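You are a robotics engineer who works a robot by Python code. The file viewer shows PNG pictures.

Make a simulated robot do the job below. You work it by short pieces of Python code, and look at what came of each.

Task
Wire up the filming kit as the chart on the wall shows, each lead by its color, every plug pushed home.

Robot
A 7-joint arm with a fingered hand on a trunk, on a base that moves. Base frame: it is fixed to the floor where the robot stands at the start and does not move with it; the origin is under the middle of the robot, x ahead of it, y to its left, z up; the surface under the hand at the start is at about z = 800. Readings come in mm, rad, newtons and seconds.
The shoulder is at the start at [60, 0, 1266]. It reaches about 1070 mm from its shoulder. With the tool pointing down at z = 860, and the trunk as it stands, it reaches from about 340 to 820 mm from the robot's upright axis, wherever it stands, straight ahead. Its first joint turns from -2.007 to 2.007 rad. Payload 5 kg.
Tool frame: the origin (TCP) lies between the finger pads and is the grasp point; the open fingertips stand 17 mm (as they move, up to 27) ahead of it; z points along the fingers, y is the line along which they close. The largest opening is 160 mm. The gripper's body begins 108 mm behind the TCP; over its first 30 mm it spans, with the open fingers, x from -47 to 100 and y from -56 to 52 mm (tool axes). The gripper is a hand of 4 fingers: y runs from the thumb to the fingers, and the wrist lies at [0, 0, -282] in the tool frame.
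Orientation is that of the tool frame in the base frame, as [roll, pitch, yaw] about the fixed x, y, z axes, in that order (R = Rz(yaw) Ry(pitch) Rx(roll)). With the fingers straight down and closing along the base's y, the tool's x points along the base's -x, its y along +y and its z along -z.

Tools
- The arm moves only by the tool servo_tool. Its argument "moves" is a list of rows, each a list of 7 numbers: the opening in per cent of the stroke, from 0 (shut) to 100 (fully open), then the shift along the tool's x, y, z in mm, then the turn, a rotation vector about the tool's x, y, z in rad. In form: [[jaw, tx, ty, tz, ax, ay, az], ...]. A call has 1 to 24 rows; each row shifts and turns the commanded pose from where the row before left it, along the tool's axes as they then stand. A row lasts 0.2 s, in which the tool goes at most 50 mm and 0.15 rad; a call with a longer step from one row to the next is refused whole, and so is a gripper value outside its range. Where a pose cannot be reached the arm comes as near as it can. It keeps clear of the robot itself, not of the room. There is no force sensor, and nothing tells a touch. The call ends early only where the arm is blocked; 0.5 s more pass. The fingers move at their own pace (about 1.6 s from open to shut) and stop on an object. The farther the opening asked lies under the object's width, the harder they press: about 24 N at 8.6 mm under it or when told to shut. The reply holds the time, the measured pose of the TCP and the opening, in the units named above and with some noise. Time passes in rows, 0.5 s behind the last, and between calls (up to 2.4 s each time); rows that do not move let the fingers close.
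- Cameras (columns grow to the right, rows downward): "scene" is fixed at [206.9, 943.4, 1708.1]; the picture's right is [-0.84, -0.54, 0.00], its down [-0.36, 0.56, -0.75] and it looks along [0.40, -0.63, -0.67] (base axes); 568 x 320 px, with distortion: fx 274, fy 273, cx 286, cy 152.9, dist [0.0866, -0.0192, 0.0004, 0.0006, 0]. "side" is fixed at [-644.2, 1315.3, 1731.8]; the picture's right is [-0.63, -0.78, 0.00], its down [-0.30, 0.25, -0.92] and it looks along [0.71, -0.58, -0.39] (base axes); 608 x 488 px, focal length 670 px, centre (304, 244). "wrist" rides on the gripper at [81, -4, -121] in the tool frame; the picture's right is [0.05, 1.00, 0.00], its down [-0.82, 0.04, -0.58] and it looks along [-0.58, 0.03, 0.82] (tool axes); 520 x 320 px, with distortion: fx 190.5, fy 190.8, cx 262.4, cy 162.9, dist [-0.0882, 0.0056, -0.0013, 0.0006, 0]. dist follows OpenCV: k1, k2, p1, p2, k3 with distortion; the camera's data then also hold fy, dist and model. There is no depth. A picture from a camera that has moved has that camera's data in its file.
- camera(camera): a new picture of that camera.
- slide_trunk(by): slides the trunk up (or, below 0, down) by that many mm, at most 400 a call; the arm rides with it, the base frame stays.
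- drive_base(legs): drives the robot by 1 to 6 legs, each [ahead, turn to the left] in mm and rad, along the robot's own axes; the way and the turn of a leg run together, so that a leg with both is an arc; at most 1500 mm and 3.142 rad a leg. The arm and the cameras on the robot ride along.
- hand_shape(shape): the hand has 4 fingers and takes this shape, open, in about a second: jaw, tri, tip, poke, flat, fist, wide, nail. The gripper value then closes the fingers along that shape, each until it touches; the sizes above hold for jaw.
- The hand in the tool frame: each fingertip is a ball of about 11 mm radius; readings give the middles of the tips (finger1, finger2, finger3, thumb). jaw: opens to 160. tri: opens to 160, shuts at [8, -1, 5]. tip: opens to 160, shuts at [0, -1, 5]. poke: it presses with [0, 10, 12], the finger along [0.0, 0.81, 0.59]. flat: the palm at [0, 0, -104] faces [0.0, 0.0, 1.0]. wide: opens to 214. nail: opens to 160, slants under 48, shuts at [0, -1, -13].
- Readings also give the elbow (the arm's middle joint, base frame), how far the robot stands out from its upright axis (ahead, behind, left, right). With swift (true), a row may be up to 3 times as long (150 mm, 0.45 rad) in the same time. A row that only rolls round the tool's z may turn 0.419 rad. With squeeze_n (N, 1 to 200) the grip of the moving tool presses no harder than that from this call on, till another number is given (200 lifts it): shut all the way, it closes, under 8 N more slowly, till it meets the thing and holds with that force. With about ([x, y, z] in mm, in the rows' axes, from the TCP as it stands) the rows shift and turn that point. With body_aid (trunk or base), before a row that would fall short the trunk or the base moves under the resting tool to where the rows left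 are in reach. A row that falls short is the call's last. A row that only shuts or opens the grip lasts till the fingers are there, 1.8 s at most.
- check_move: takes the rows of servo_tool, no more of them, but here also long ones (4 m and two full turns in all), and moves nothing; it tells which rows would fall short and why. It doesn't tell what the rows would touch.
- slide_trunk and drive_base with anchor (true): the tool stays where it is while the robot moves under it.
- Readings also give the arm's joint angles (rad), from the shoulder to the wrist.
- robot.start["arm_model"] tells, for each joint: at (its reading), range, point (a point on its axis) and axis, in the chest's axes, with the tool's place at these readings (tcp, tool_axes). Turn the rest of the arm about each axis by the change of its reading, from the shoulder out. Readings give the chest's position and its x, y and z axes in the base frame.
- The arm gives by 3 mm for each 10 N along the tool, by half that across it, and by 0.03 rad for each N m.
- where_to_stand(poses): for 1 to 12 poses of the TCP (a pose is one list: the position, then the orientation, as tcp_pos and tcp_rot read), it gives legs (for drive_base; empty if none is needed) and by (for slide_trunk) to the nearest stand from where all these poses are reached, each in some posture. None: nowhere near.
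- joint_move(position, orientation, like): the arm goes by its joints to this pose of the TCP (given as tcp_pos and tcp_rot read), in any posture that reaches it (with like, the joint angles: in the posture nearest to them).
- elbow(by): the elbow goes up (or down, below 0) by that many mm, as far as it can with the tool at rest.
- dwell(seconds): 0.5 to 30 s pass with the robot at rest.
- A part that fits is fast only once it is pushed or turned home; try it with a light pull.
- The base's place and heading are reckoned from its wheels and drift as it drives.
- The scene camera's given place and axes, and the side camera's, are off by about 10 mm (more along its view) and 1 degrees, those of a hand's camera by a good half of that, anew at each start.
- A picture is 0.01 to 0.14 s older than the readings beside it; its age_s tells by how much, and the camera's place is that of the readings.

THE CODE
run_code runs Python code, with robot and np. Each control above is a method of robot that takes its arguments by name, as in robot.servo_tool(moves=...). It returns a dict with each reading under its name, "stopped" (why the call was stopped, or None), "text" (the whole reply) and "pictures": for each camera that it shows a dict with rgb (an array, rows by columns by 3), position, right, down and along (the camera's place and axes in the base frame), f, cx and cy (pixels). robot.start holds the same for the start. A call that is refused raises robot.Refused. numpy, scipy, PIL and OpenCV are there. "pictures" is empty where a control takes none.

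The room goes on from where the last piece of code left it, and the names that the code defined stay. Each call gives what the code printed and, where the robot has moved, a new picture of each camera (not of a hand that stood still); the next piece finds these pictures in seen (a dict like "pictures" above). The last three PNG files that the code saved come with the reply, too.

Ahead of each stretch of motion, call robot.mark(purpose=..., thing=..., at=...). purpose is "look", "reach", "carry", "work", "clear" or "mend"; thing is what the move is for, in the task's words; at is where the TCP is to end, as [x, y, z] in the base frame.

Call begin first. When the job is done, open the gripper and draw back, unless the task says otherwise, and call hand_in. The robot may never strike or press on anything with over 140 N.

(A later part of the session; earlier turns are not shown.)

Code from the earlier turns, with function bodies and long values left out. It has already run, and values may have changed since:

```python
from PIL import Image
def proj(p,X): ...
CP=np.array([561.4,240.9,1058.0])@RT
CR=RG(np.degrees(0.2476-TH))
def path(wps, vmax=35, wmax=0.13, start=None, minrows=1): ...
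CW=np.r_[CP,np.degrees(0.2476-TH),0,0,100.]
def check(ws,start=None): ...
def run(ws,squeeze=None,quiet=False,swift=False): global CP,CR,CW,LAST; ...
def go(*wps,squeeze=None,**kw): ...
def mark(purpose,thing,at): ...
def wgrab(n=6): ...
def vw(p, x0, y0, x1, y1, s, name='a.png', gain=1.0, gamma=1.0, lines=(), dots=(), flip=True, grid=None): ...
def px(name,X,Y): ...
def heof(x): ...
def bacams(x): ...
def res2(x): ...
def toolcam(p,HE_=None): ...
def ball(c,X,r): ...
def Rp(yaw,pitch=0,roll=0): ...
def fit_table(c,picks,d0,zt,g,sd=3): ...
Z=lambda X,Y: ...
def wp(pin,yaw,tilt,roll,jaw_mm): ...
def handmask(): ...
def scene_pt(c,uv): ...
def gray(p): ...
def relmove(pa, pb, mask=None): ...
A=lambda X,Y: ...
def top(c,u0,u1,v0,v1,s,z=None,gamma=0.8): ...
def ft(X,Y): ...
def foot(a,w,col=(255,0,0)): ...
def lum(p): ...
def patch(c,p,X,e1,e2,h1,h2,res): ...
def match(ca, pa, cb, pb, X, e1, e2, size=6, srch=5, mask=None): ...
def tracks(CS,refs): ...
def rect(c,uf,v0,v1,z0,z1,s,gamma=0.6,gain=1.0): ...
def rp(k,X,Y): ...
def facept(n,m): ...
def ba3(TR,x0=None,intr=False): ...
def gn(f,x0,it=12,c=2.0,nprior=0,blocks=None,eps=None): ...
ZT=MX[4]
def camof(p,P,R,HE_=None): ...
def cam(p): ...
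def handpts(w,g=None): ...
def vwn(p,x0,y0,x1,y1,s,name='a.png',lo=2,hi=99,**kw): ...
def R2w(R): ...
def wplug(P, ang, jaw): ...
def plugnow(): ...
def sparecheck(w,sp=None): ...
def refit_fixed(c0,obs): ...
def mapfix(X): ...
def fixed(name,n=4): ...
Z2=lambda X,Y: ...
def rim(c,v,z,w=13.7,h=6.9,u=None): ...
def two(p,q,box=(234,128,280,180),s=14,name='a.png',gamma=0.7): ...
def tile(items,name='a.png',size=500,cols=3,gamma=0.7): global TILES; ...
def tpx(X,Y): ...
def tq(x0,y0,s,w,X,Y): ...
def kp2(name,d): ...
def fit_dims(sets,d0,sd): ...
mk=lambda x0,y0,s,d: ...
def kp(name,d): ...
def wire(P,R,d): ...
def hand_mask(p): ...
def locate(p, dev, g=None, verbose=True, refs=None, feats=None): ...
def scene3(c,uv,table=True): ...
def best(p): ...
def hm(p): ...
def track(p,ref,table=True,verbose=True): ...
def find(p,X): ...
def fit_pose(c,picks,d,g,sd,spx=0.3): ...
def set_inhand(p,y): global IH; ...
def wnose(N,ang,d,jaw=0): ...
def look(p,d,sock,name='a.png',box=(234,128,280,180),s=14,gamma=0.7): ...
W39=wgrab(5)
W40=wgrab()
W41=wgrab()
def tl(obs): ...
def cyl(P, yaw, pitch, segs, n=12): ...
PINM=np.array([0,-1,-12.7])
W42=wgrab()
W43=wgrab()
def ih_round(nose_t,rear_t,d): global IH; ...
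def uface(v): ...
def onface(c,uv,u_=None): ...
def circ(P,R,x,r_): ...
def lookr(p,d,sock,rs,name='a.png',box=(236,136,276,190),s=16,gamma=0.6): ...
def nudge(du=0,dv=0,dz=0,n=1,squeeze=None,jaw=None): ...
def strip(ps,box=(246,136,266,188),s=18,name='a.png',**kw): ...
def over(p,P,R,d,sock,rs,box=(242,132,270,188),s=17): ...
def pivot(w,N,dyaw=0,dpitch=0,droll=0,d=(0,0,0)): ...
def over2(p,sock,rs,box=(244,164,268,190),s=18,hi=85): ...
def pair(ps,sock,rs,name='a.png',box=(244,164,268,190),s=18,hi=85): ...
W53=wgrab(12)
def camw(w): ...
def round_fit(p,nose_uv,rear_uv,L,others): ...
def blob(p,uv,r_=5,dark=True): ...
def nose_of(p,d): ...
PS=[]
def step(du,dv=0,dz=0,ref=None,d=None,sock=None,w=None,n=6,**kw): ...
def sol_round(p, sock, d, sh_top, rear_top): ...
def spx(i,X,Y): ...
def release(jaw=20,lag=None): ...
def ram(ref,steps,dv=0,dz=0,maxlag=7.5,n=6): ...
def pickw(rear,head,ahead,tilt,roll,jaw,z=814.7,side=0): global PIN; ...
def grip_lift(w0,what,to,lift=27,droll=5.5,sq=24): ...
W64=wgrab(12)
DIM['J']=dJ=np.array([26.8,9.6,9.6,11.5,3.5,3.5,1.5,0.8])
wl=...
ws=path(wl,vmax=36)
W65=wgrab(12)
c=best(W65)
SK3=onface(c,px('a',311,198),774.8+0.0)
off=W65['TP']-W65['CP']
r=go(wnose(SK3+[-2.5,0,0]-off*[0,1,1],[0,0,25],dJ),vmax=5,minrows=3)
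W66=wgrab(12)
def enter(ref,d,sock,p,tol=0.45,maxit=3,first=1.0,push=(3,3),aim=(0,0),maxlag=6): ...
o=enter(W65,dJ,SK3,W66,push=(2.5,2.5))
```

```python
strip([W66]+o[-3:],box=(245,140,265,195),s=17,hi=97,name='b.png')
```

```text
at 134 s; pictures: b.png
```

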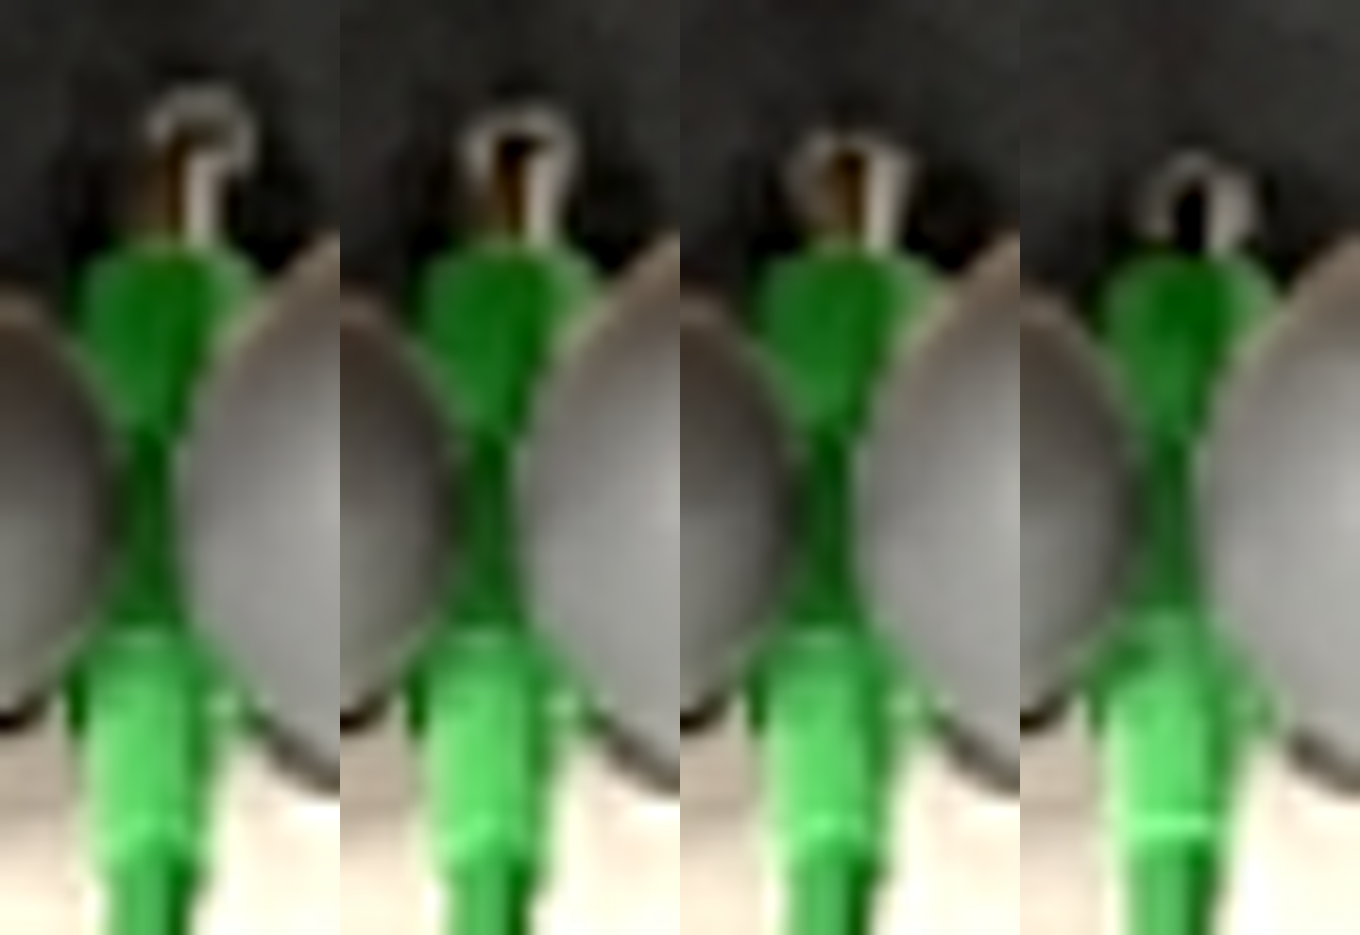

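```python
def press(ref,d,sock,steps,dv=0,dz=0,maxlag=5.5):
    out=[]
    for i,du in enumerate(steps):
        p=step(du,dv*(i==0),dz*(i==0),ref,d,sock); out.append(p)
        if (p['TP']-p['CP'])[0]<-maxlag: break
    return out
o=press(W65,dJ,SK3,[4,4,3,3],dv=-0.5,dz=-0.5,maxlag=5)
strip(o,box=(245,140,265,195),s=17,hi=97,name='a.png')
```

```text
lag [-0.13  2.39 -0.71] rot [0.1  0.21 0.01] nose-sock [ 7.62  0.01 -0.75] w 0.2 [0.4, 8.1, -11.3] [0.1, -16.8, -12.8]
lag [-2.95  2.45 -0.46] rot [ 0.14  0.27 -0.02] nose-sock [ 8.79  0.05 -0.55] w 0.2 [0.4, 8.1, -11.3] [0.1, -16.8, -12.8]
lag [-4.7   3.04 -0.21] rot [0.19 0.3  0.14] nose-sock [10.05  0.75 -0.31] w 0.2 [0.4, 8.1, -11.3] [0.1, -16.8, -12.8]
lag [-3.97  3.17 -0.65] rot [ 0.04  0.3  -0.06] nose-sock [13.77  0.75 -0.74] w 0.2 [0.4, 8.1, -11.3] [0.1, -16.8, -12.8]
at 136 s; pictures: scene, wrist, side, a.png
```

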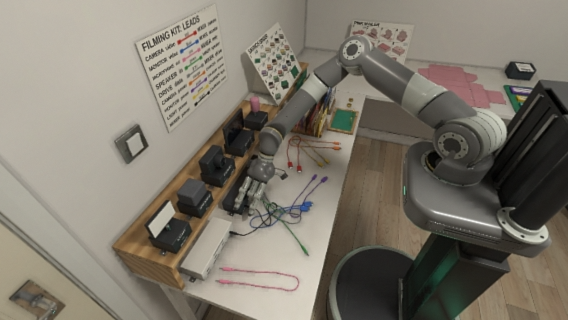

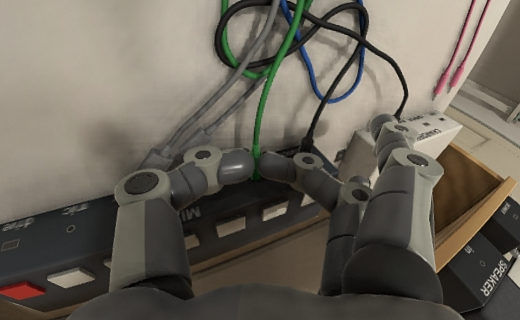

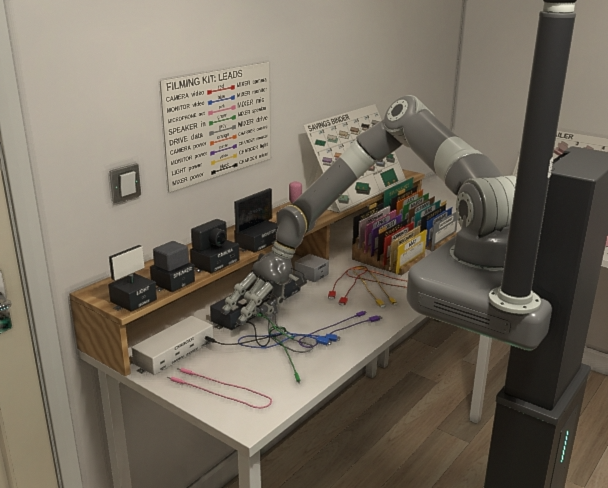

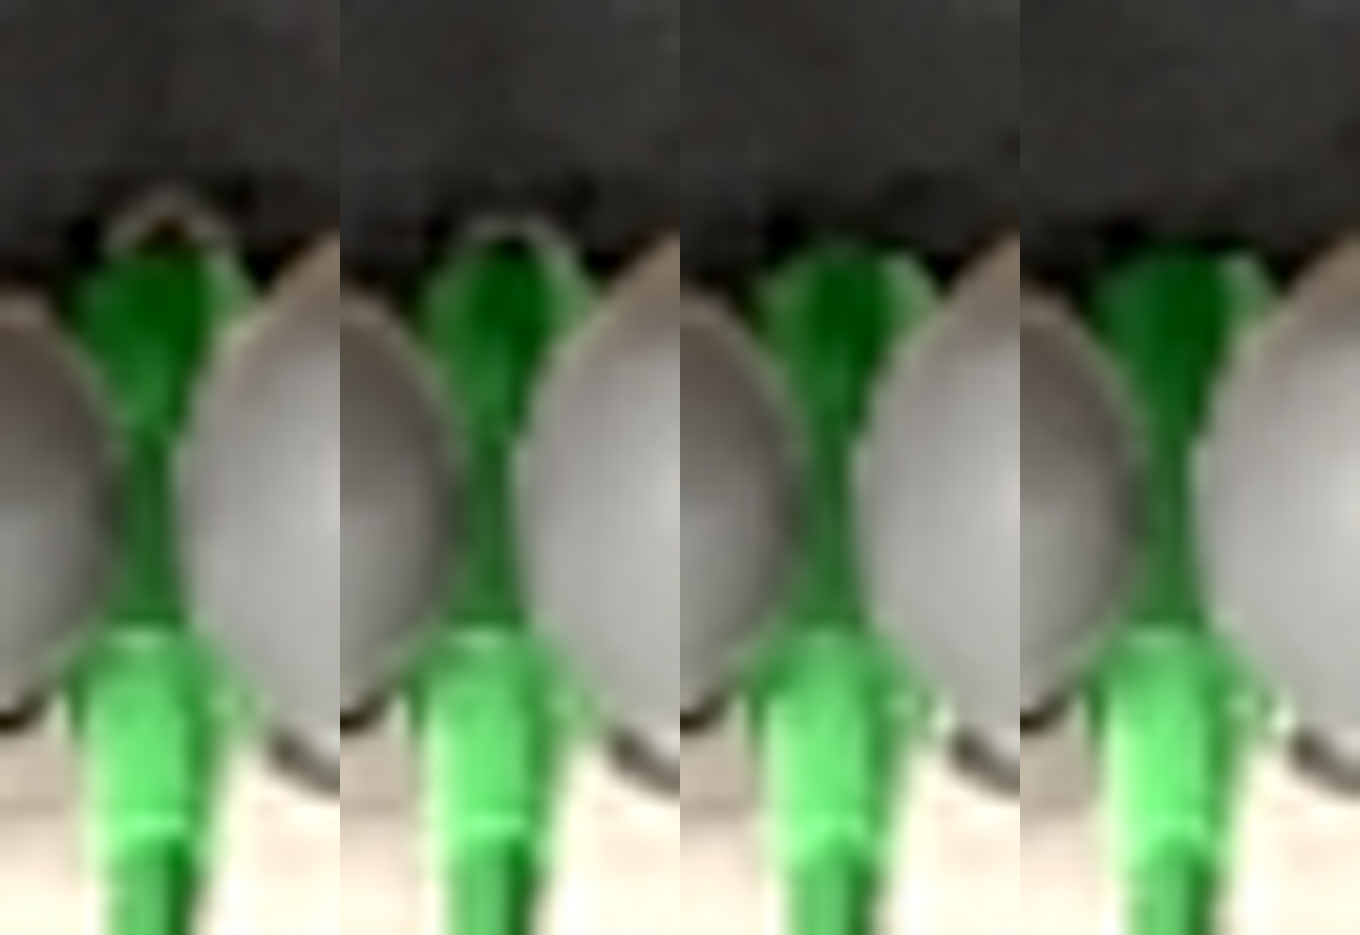

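```python
def finish(ref,what,confirm=1.8,pull=2.0):
    tp=PS[-1]['TP'].copy()
    if confirm:
        o=ram(ref,[confirm],n=4); print('further',(o[-1]['TP']-tp).round(2)); 
        if (o[-1]['TP']-tp)[0]>0.6: print('NOT at stop'); return False
        tp=o[-1]['TP'].copy()
    lag=PS[-1]['TP']-PS[-1]['CP']; du=lag[0]-pull-0.6
    run([CW+[du/2,0,0,0,0,0,0],CW+[du,0,0,0,0,0,0]],quiet=True); p=wgrab(6); track(p,ref,verbose=False); PS.append(p)
    print('pull: moved',(p['TP']-tp).round(2),'lag',(p['TP']-p['CP']).round(2))
    if (p['TP']-tp)[0]<-1.6: print('CAME LOOSE?'); return False
    mark('clear',what,CP+[-20,0,30]); release(lag=[(p['TP']-p['CP'])[0]-0.5,0,0]); return True
ok=finish(W65,'green plug in MIXER speaker')
W67=wgrab(12); c=track(W67,W65)
a=[vwn(W67,232,135,276,200,14,None,gamma=0.6,lines=L) for L in ([],[(proj(c,circ(SK3,np.eye(3),x,r_)),(255,0,0)) for x,r_ in ((0,4.8),(-26.8,4.8))])]
Image.fromarray(np.hstack(a)).save('b.png')
S=fixed('scene',12); D=fixed('side',12)
Image.fromarray(np.vstack([top(S,420,790,-260,460,2.0),top(D,420,790,-260,460,2.0)])).save('c.png')
```

```text
TP [754.86 253.05 824.74] lag [-3.94  3.45 -1.03] rot [ 0.1   0.25 -0.05] w 0.2 8.1 -16.8
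further [ 1.83  0.28 -0.38]
NOT at stop
track [-3.94  3.45 -1.03] [ 0.1   0.25 -0.05] sd [0.11 0.12 0.12] n 13 27 res 0.13
at 136 s; pictures: scene, wrist, side, b.png, c.png
```

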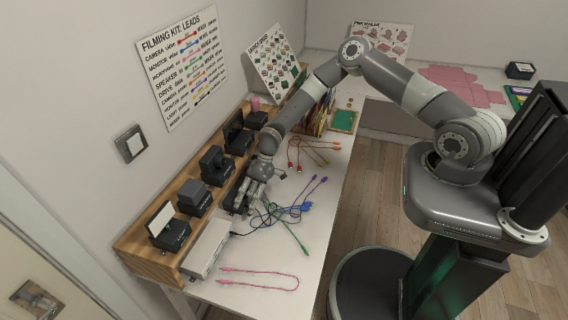

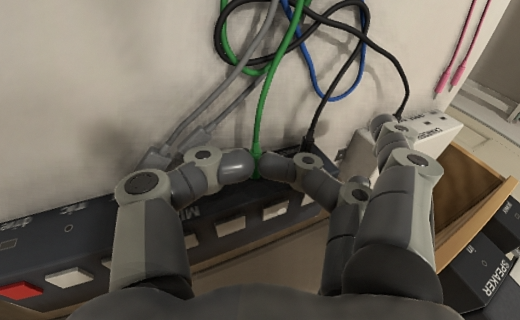

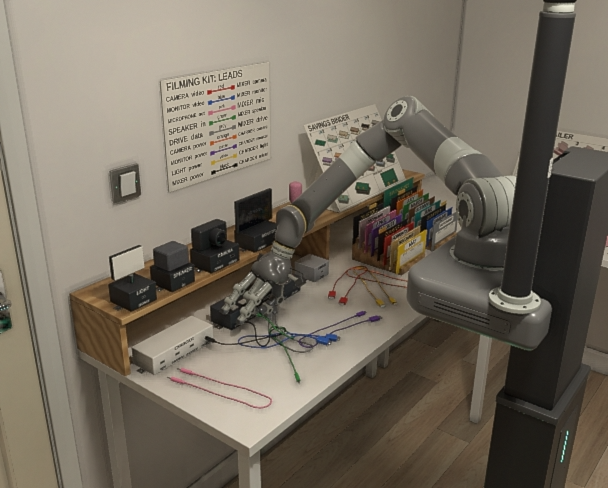

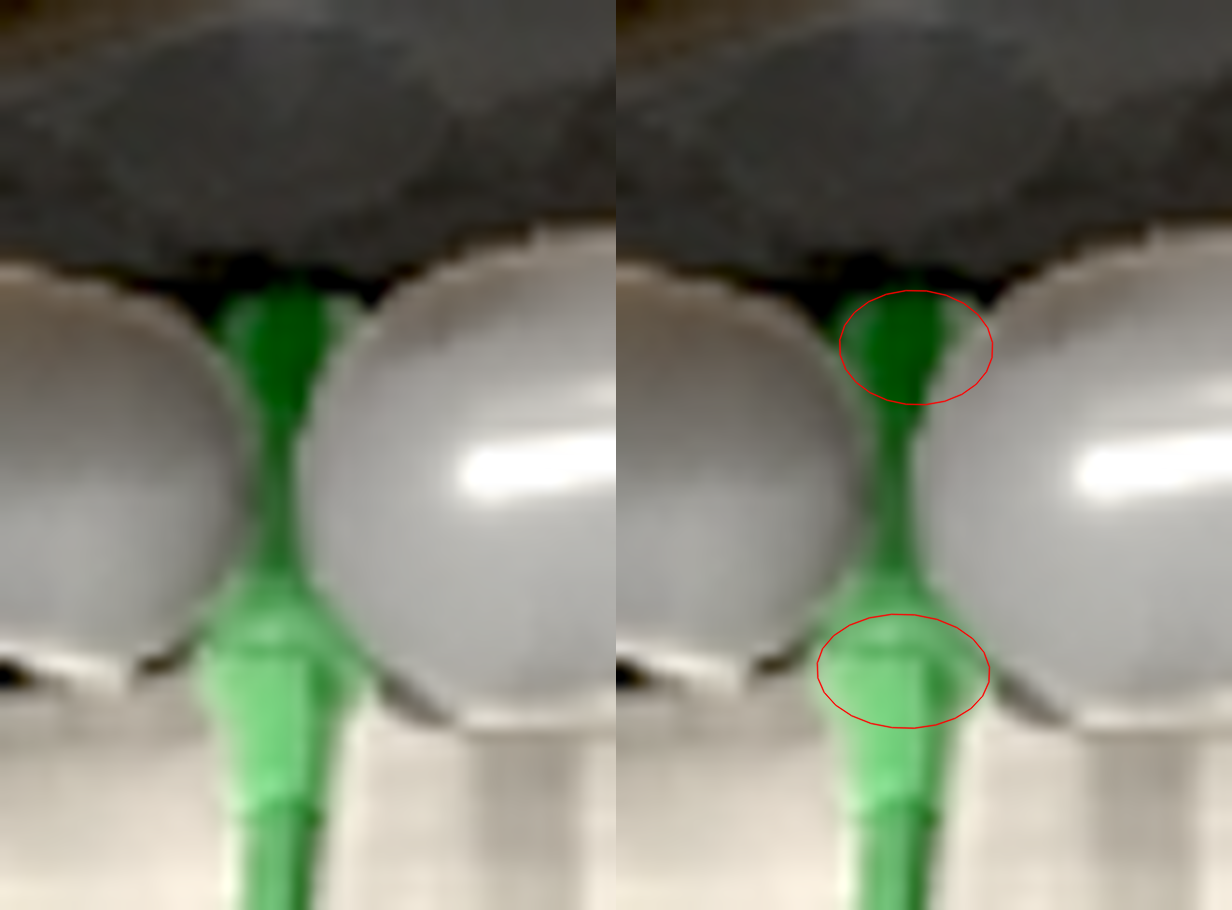

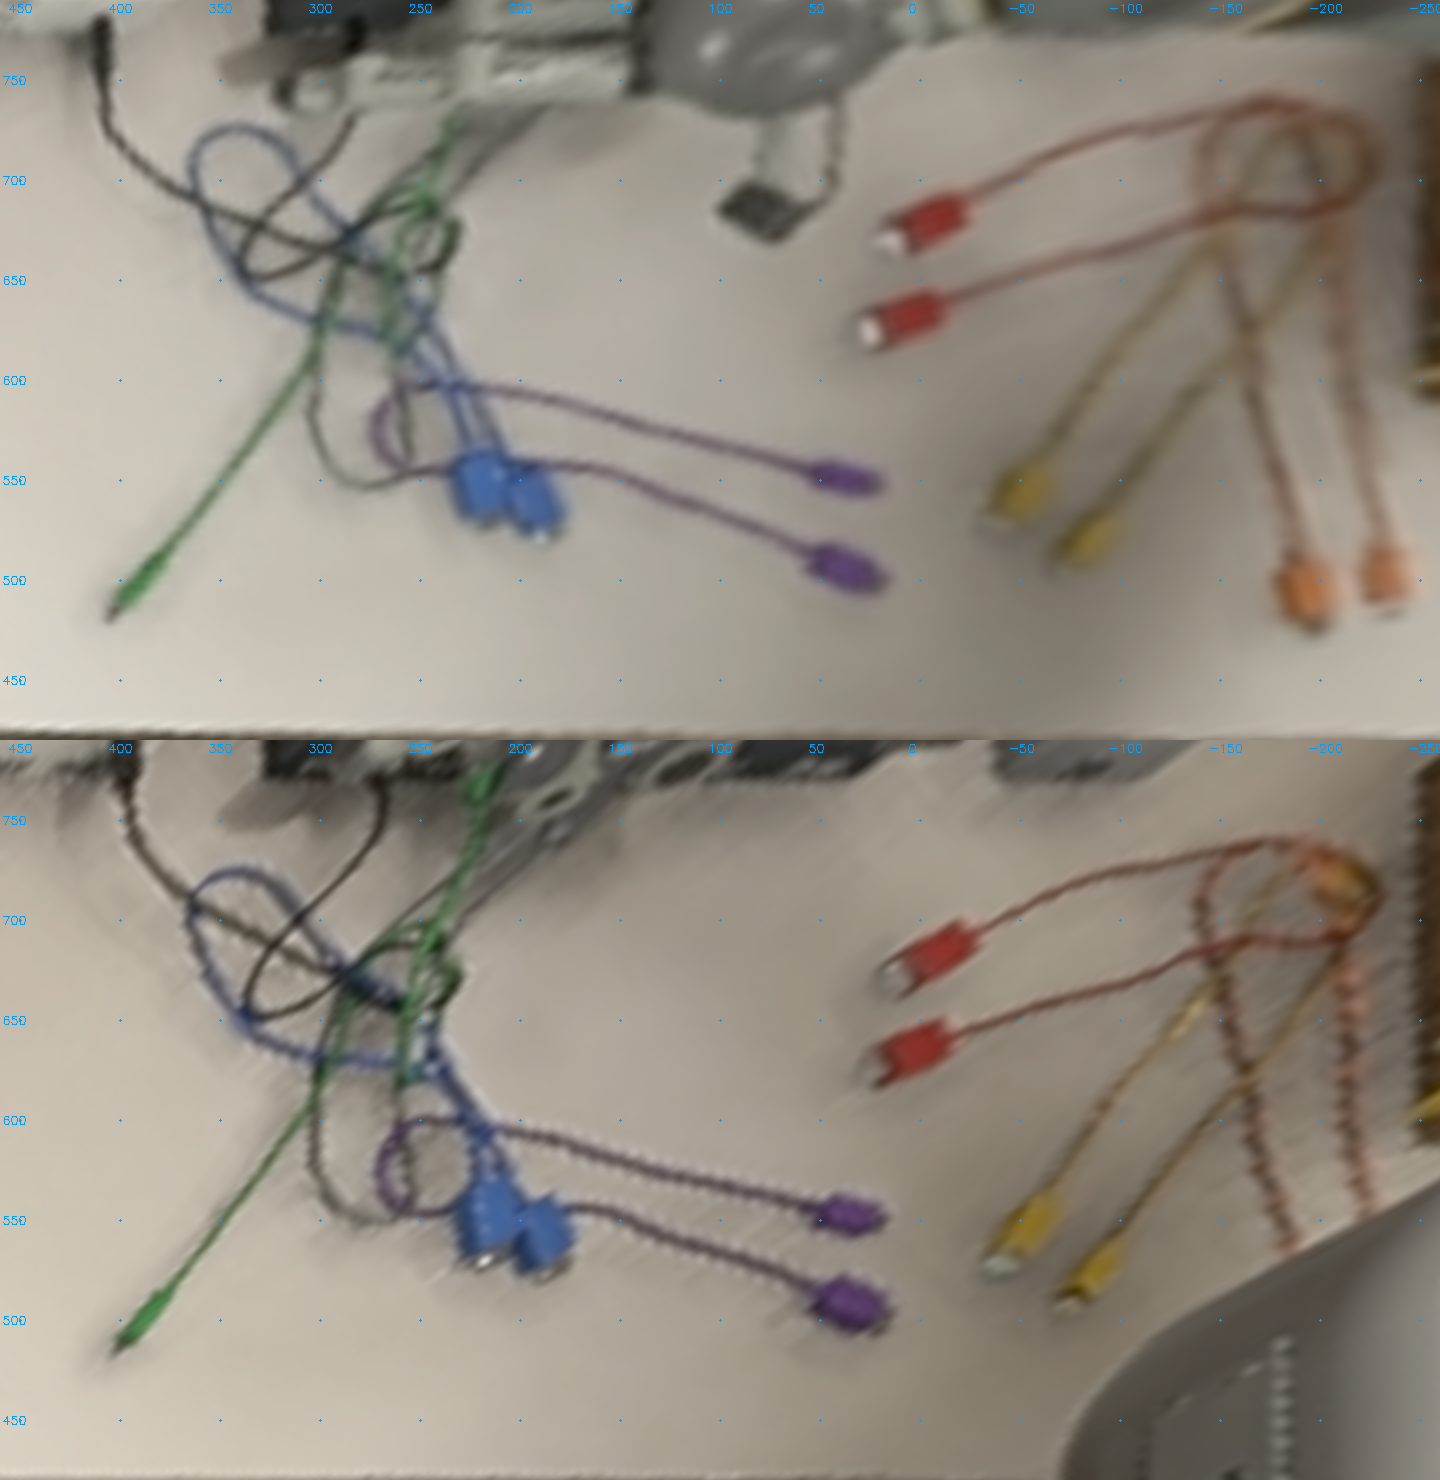

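```python
ok=finish(W65,'green plug in MIXER speaker',confirm=0)
W67=wgrab(12); c=track(W67,W65)
a=[vwn(W67,232,135,276,200,14,None,gamma=0.6,lines=L) for L in ([],[(proj(c,circ(SK3,np.eye(3),x,r_)),(255,0,0)) for x,r_ in ((0,4.8),(-26.8,4.8))])]
Image.fromarray(np.hstack(a)).save('b.png')
D=fixed('side',20); vw(D,235,305,355,390,11,'c.png',flip=False,gamma=0.8)
S=fixed('scene',20); vw(S,250,190,330,260,14,'a.png',flip=False,gamma=0.8);
```

```text
pull: moved [-0.25 -0.33  0.05] lag [ 2.35  3.12 -0.98]
track [-0.11  1.78 -0.22] [0.03 0.03 0.03] sd [0.11 0.11 0.11] n 14 27 res 0.11
at 139 s; pictures: scene, wrist, side, b.png, c.png, a.png
```

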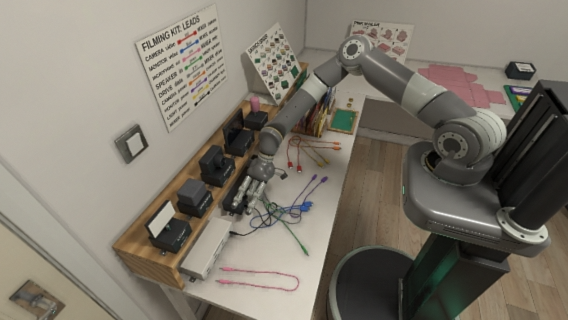

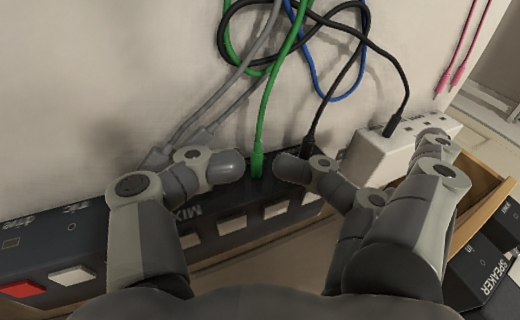

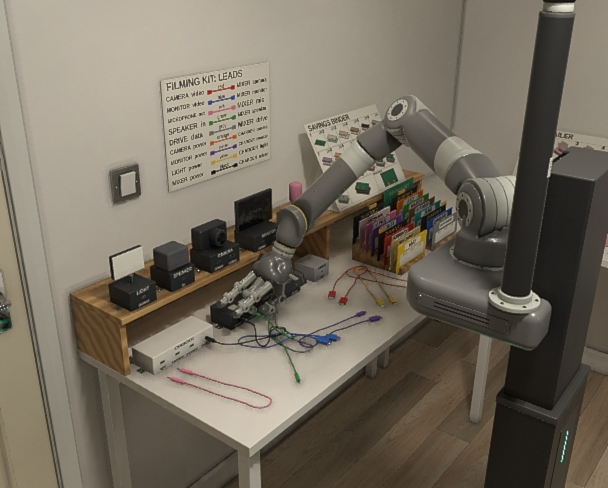

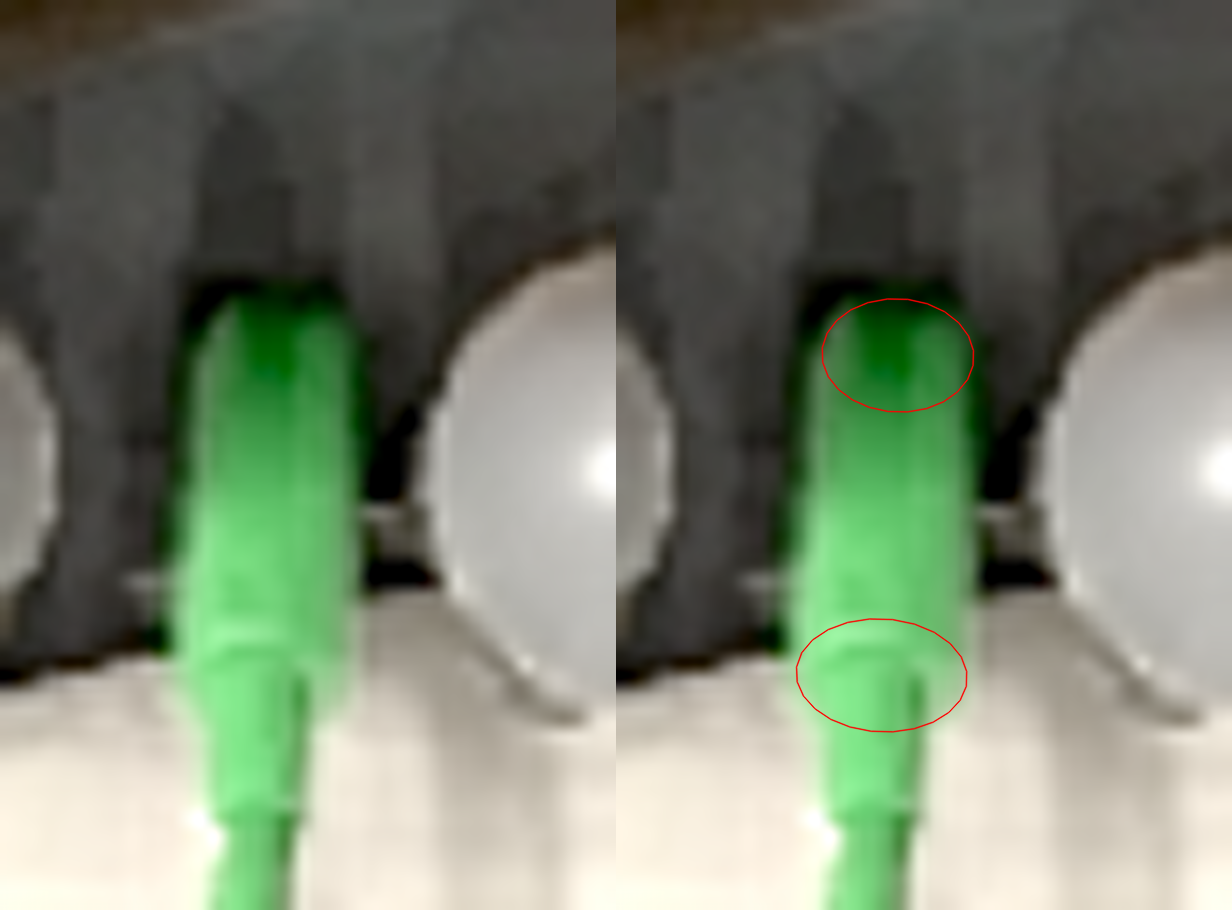

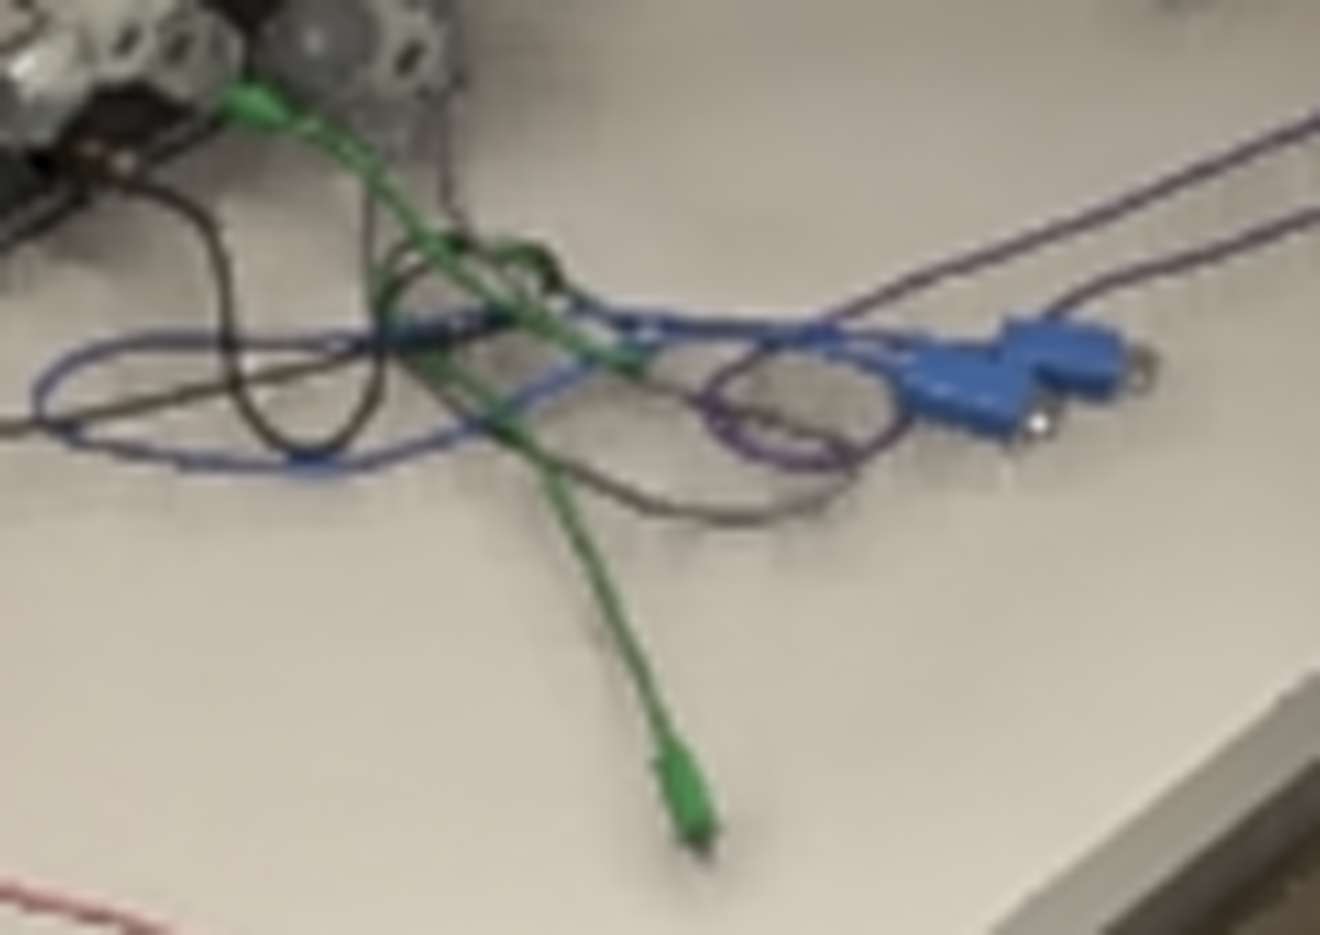

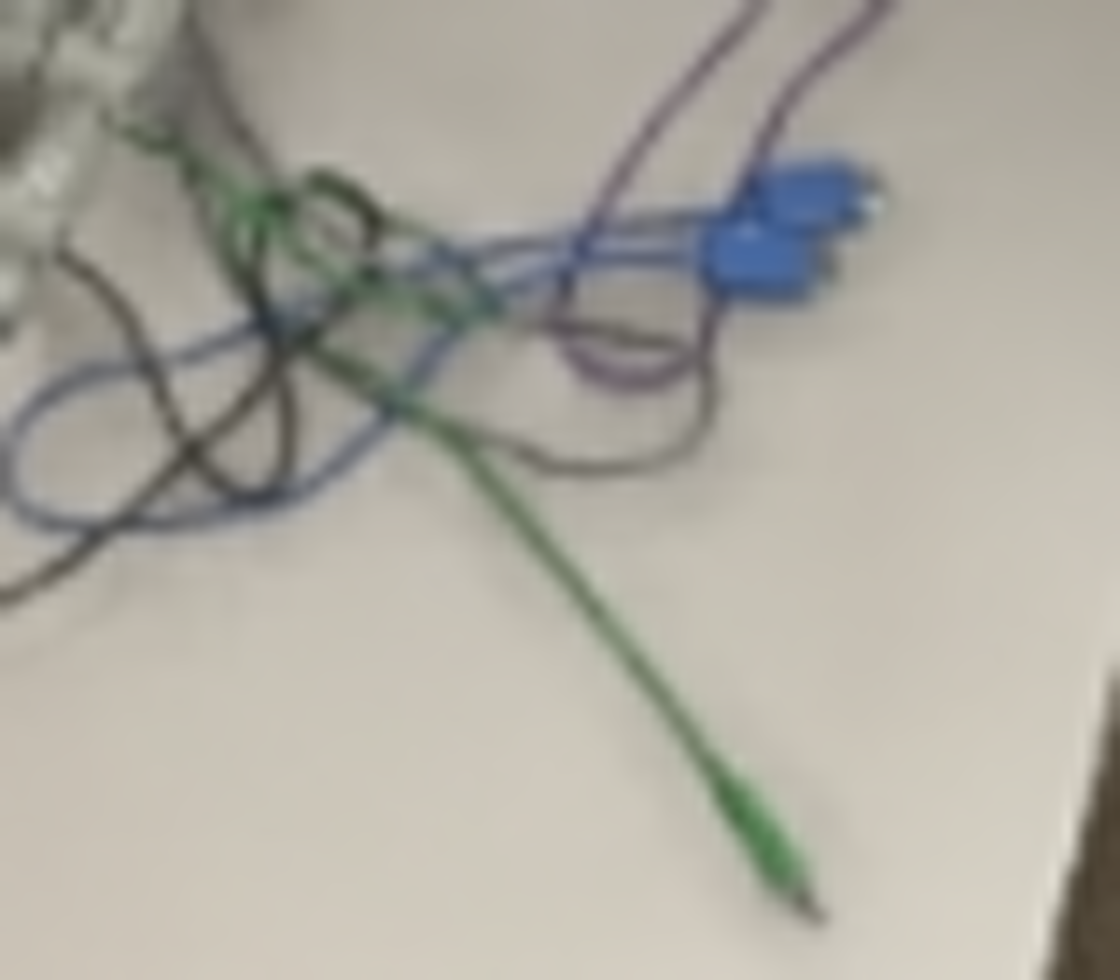

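```python
a=[rect(best(p),774.6,v-16,v+16,814,840,14,gamma=0.5) for p,v in ((W41,199),(W41,151),(W42,199),(W43,199))]
b=[rect(best(p),774.6,v-16,v+16,814,840,14,gamma=0.5) for p,v in ((W53,199),(W53,151),(W40,151),(W65,55))]
Image.fromarray(np.vstack([np.hstack(a),np.hstack(b)])).save('a.png')
vw(W64,270,0,360,60,14,'b.png',gamma=0.7)
vw(W39,60,0,150,100,11,'c.png',gamma=0.9);
```

```text
at 139 s; pictures: a.png, b.png, c.png
```

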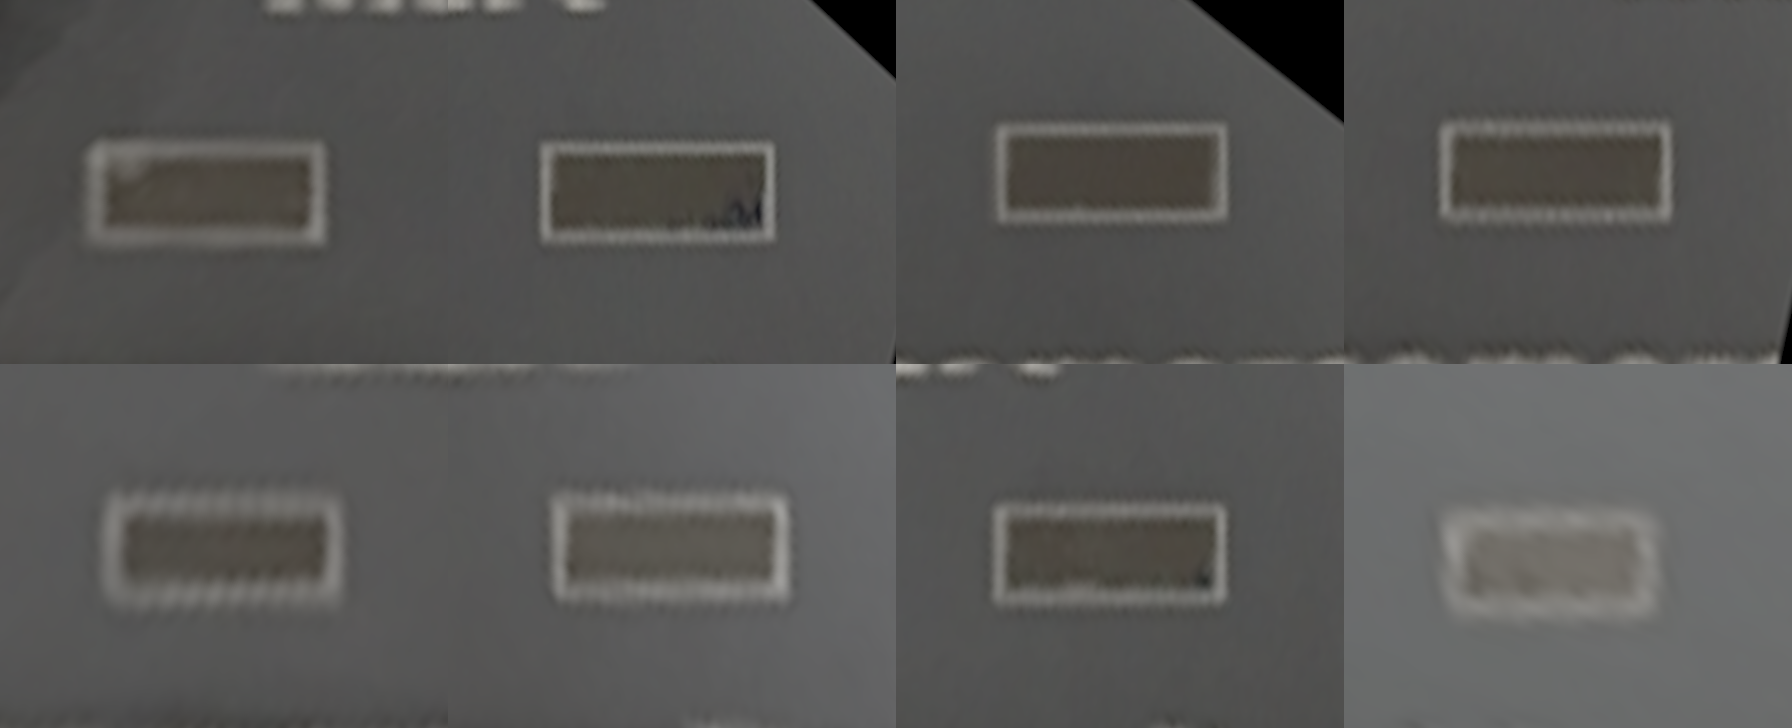

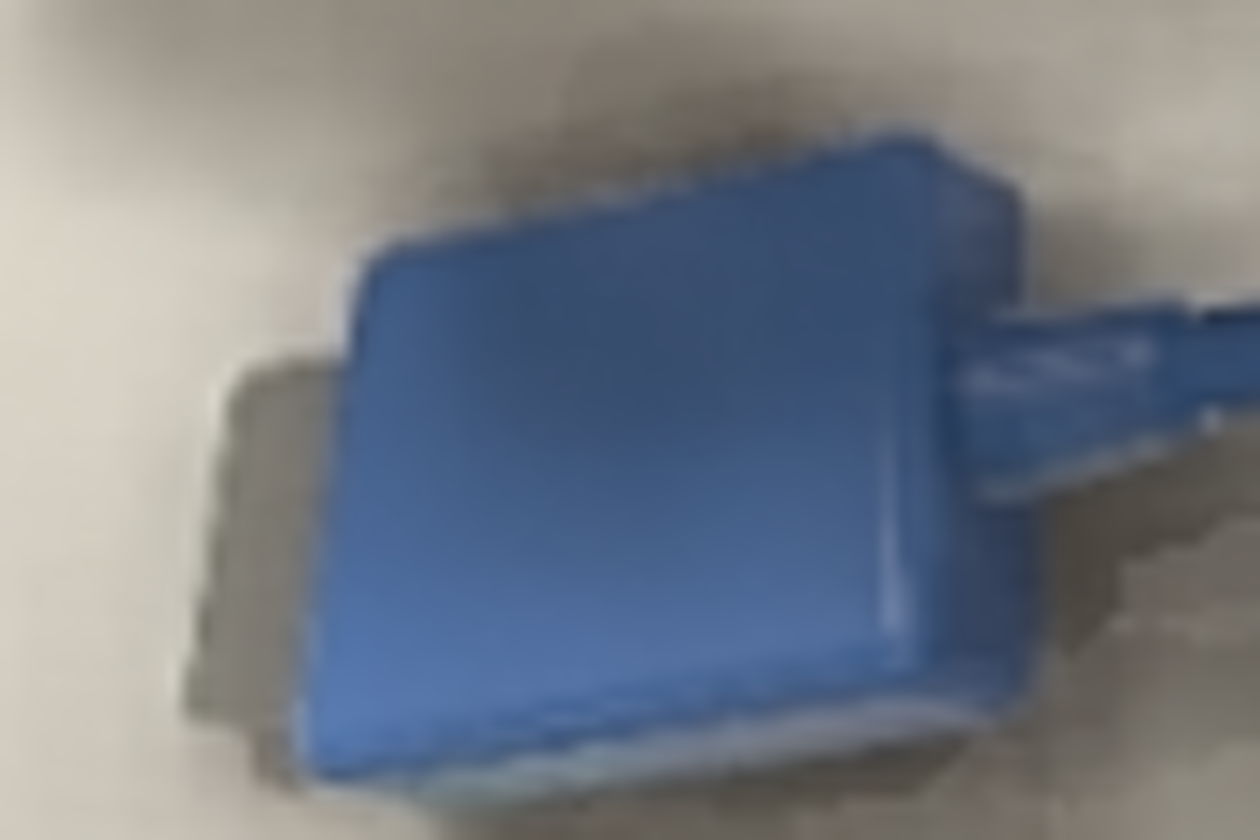

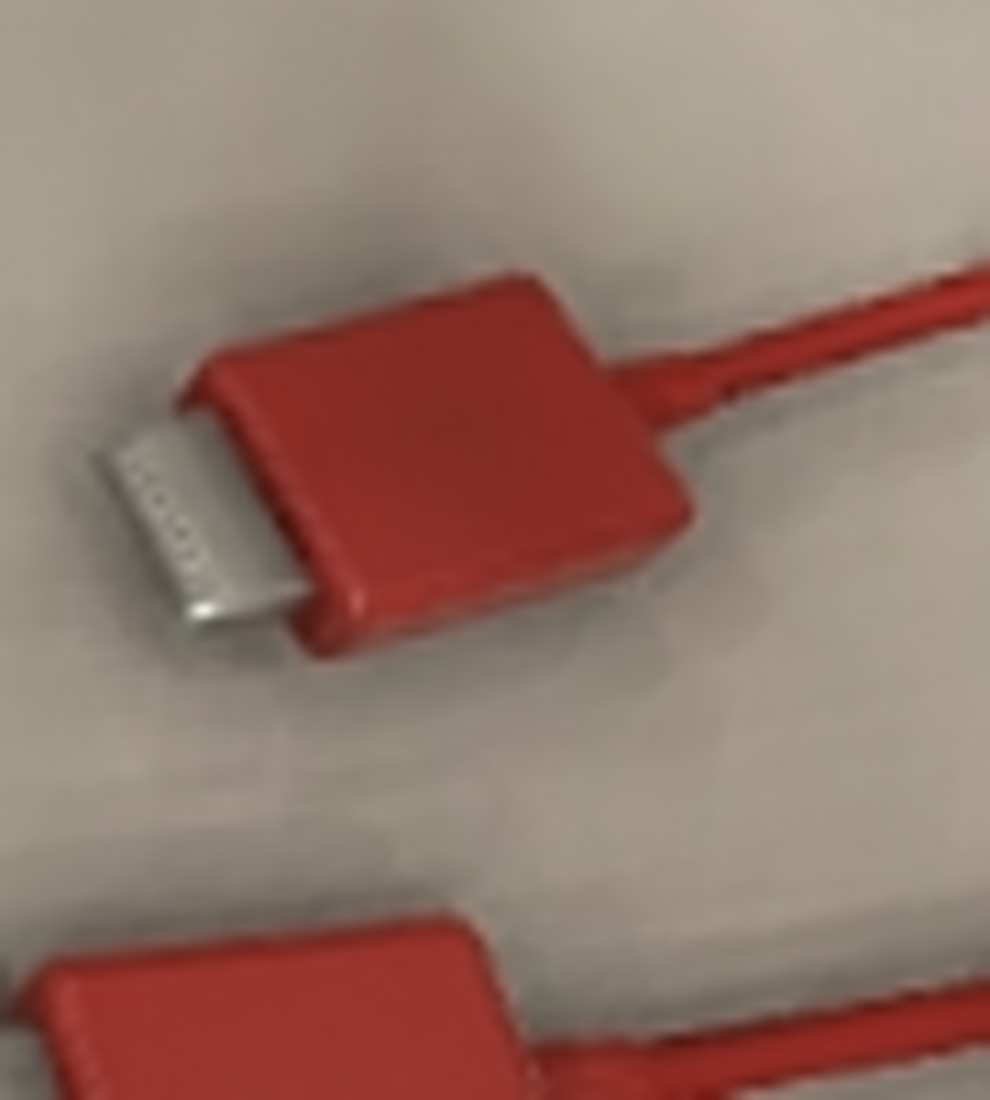

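```python
PIN=PINM.copy()
wa=CW+np.r_[CR@[6,0,-24],0,0,0,0]
mark('look','how the leads in the heap cross',[640,245,865])
ws=path([wa,wp([700,240,878],-3,6,12,22),wp([630,248,872],-8,-2,2,24)],vmax=35); print(check(ws)[:60])
r=run(ws)
W68=wgrab(16); c=best(W68)
vw(W68,130,0,400,200,5.5,'a.png',gamma=0.8)
Image.fromarray(top(c,510,780,130,380,5,z=ZT+5)).save('b.png')
```

```text
every row is in reach
fingertips at the last pose, as now be
t 140.3 cmd [629.8 249.5 859.4  -8.   -2.    2.   15. ] err [-0.4  0.   0.6] [ 0.12 -0.24 -0.12] w 22.3 q [ 0.26  0.88  0.36  1.94 -0.71  0.51 -1.03] tips [0.7, 22.0, -12.5] [-0.5, -24.0, -14.2]
at 140 s; pictures: scene, wrist, side, a.png, b.png
```

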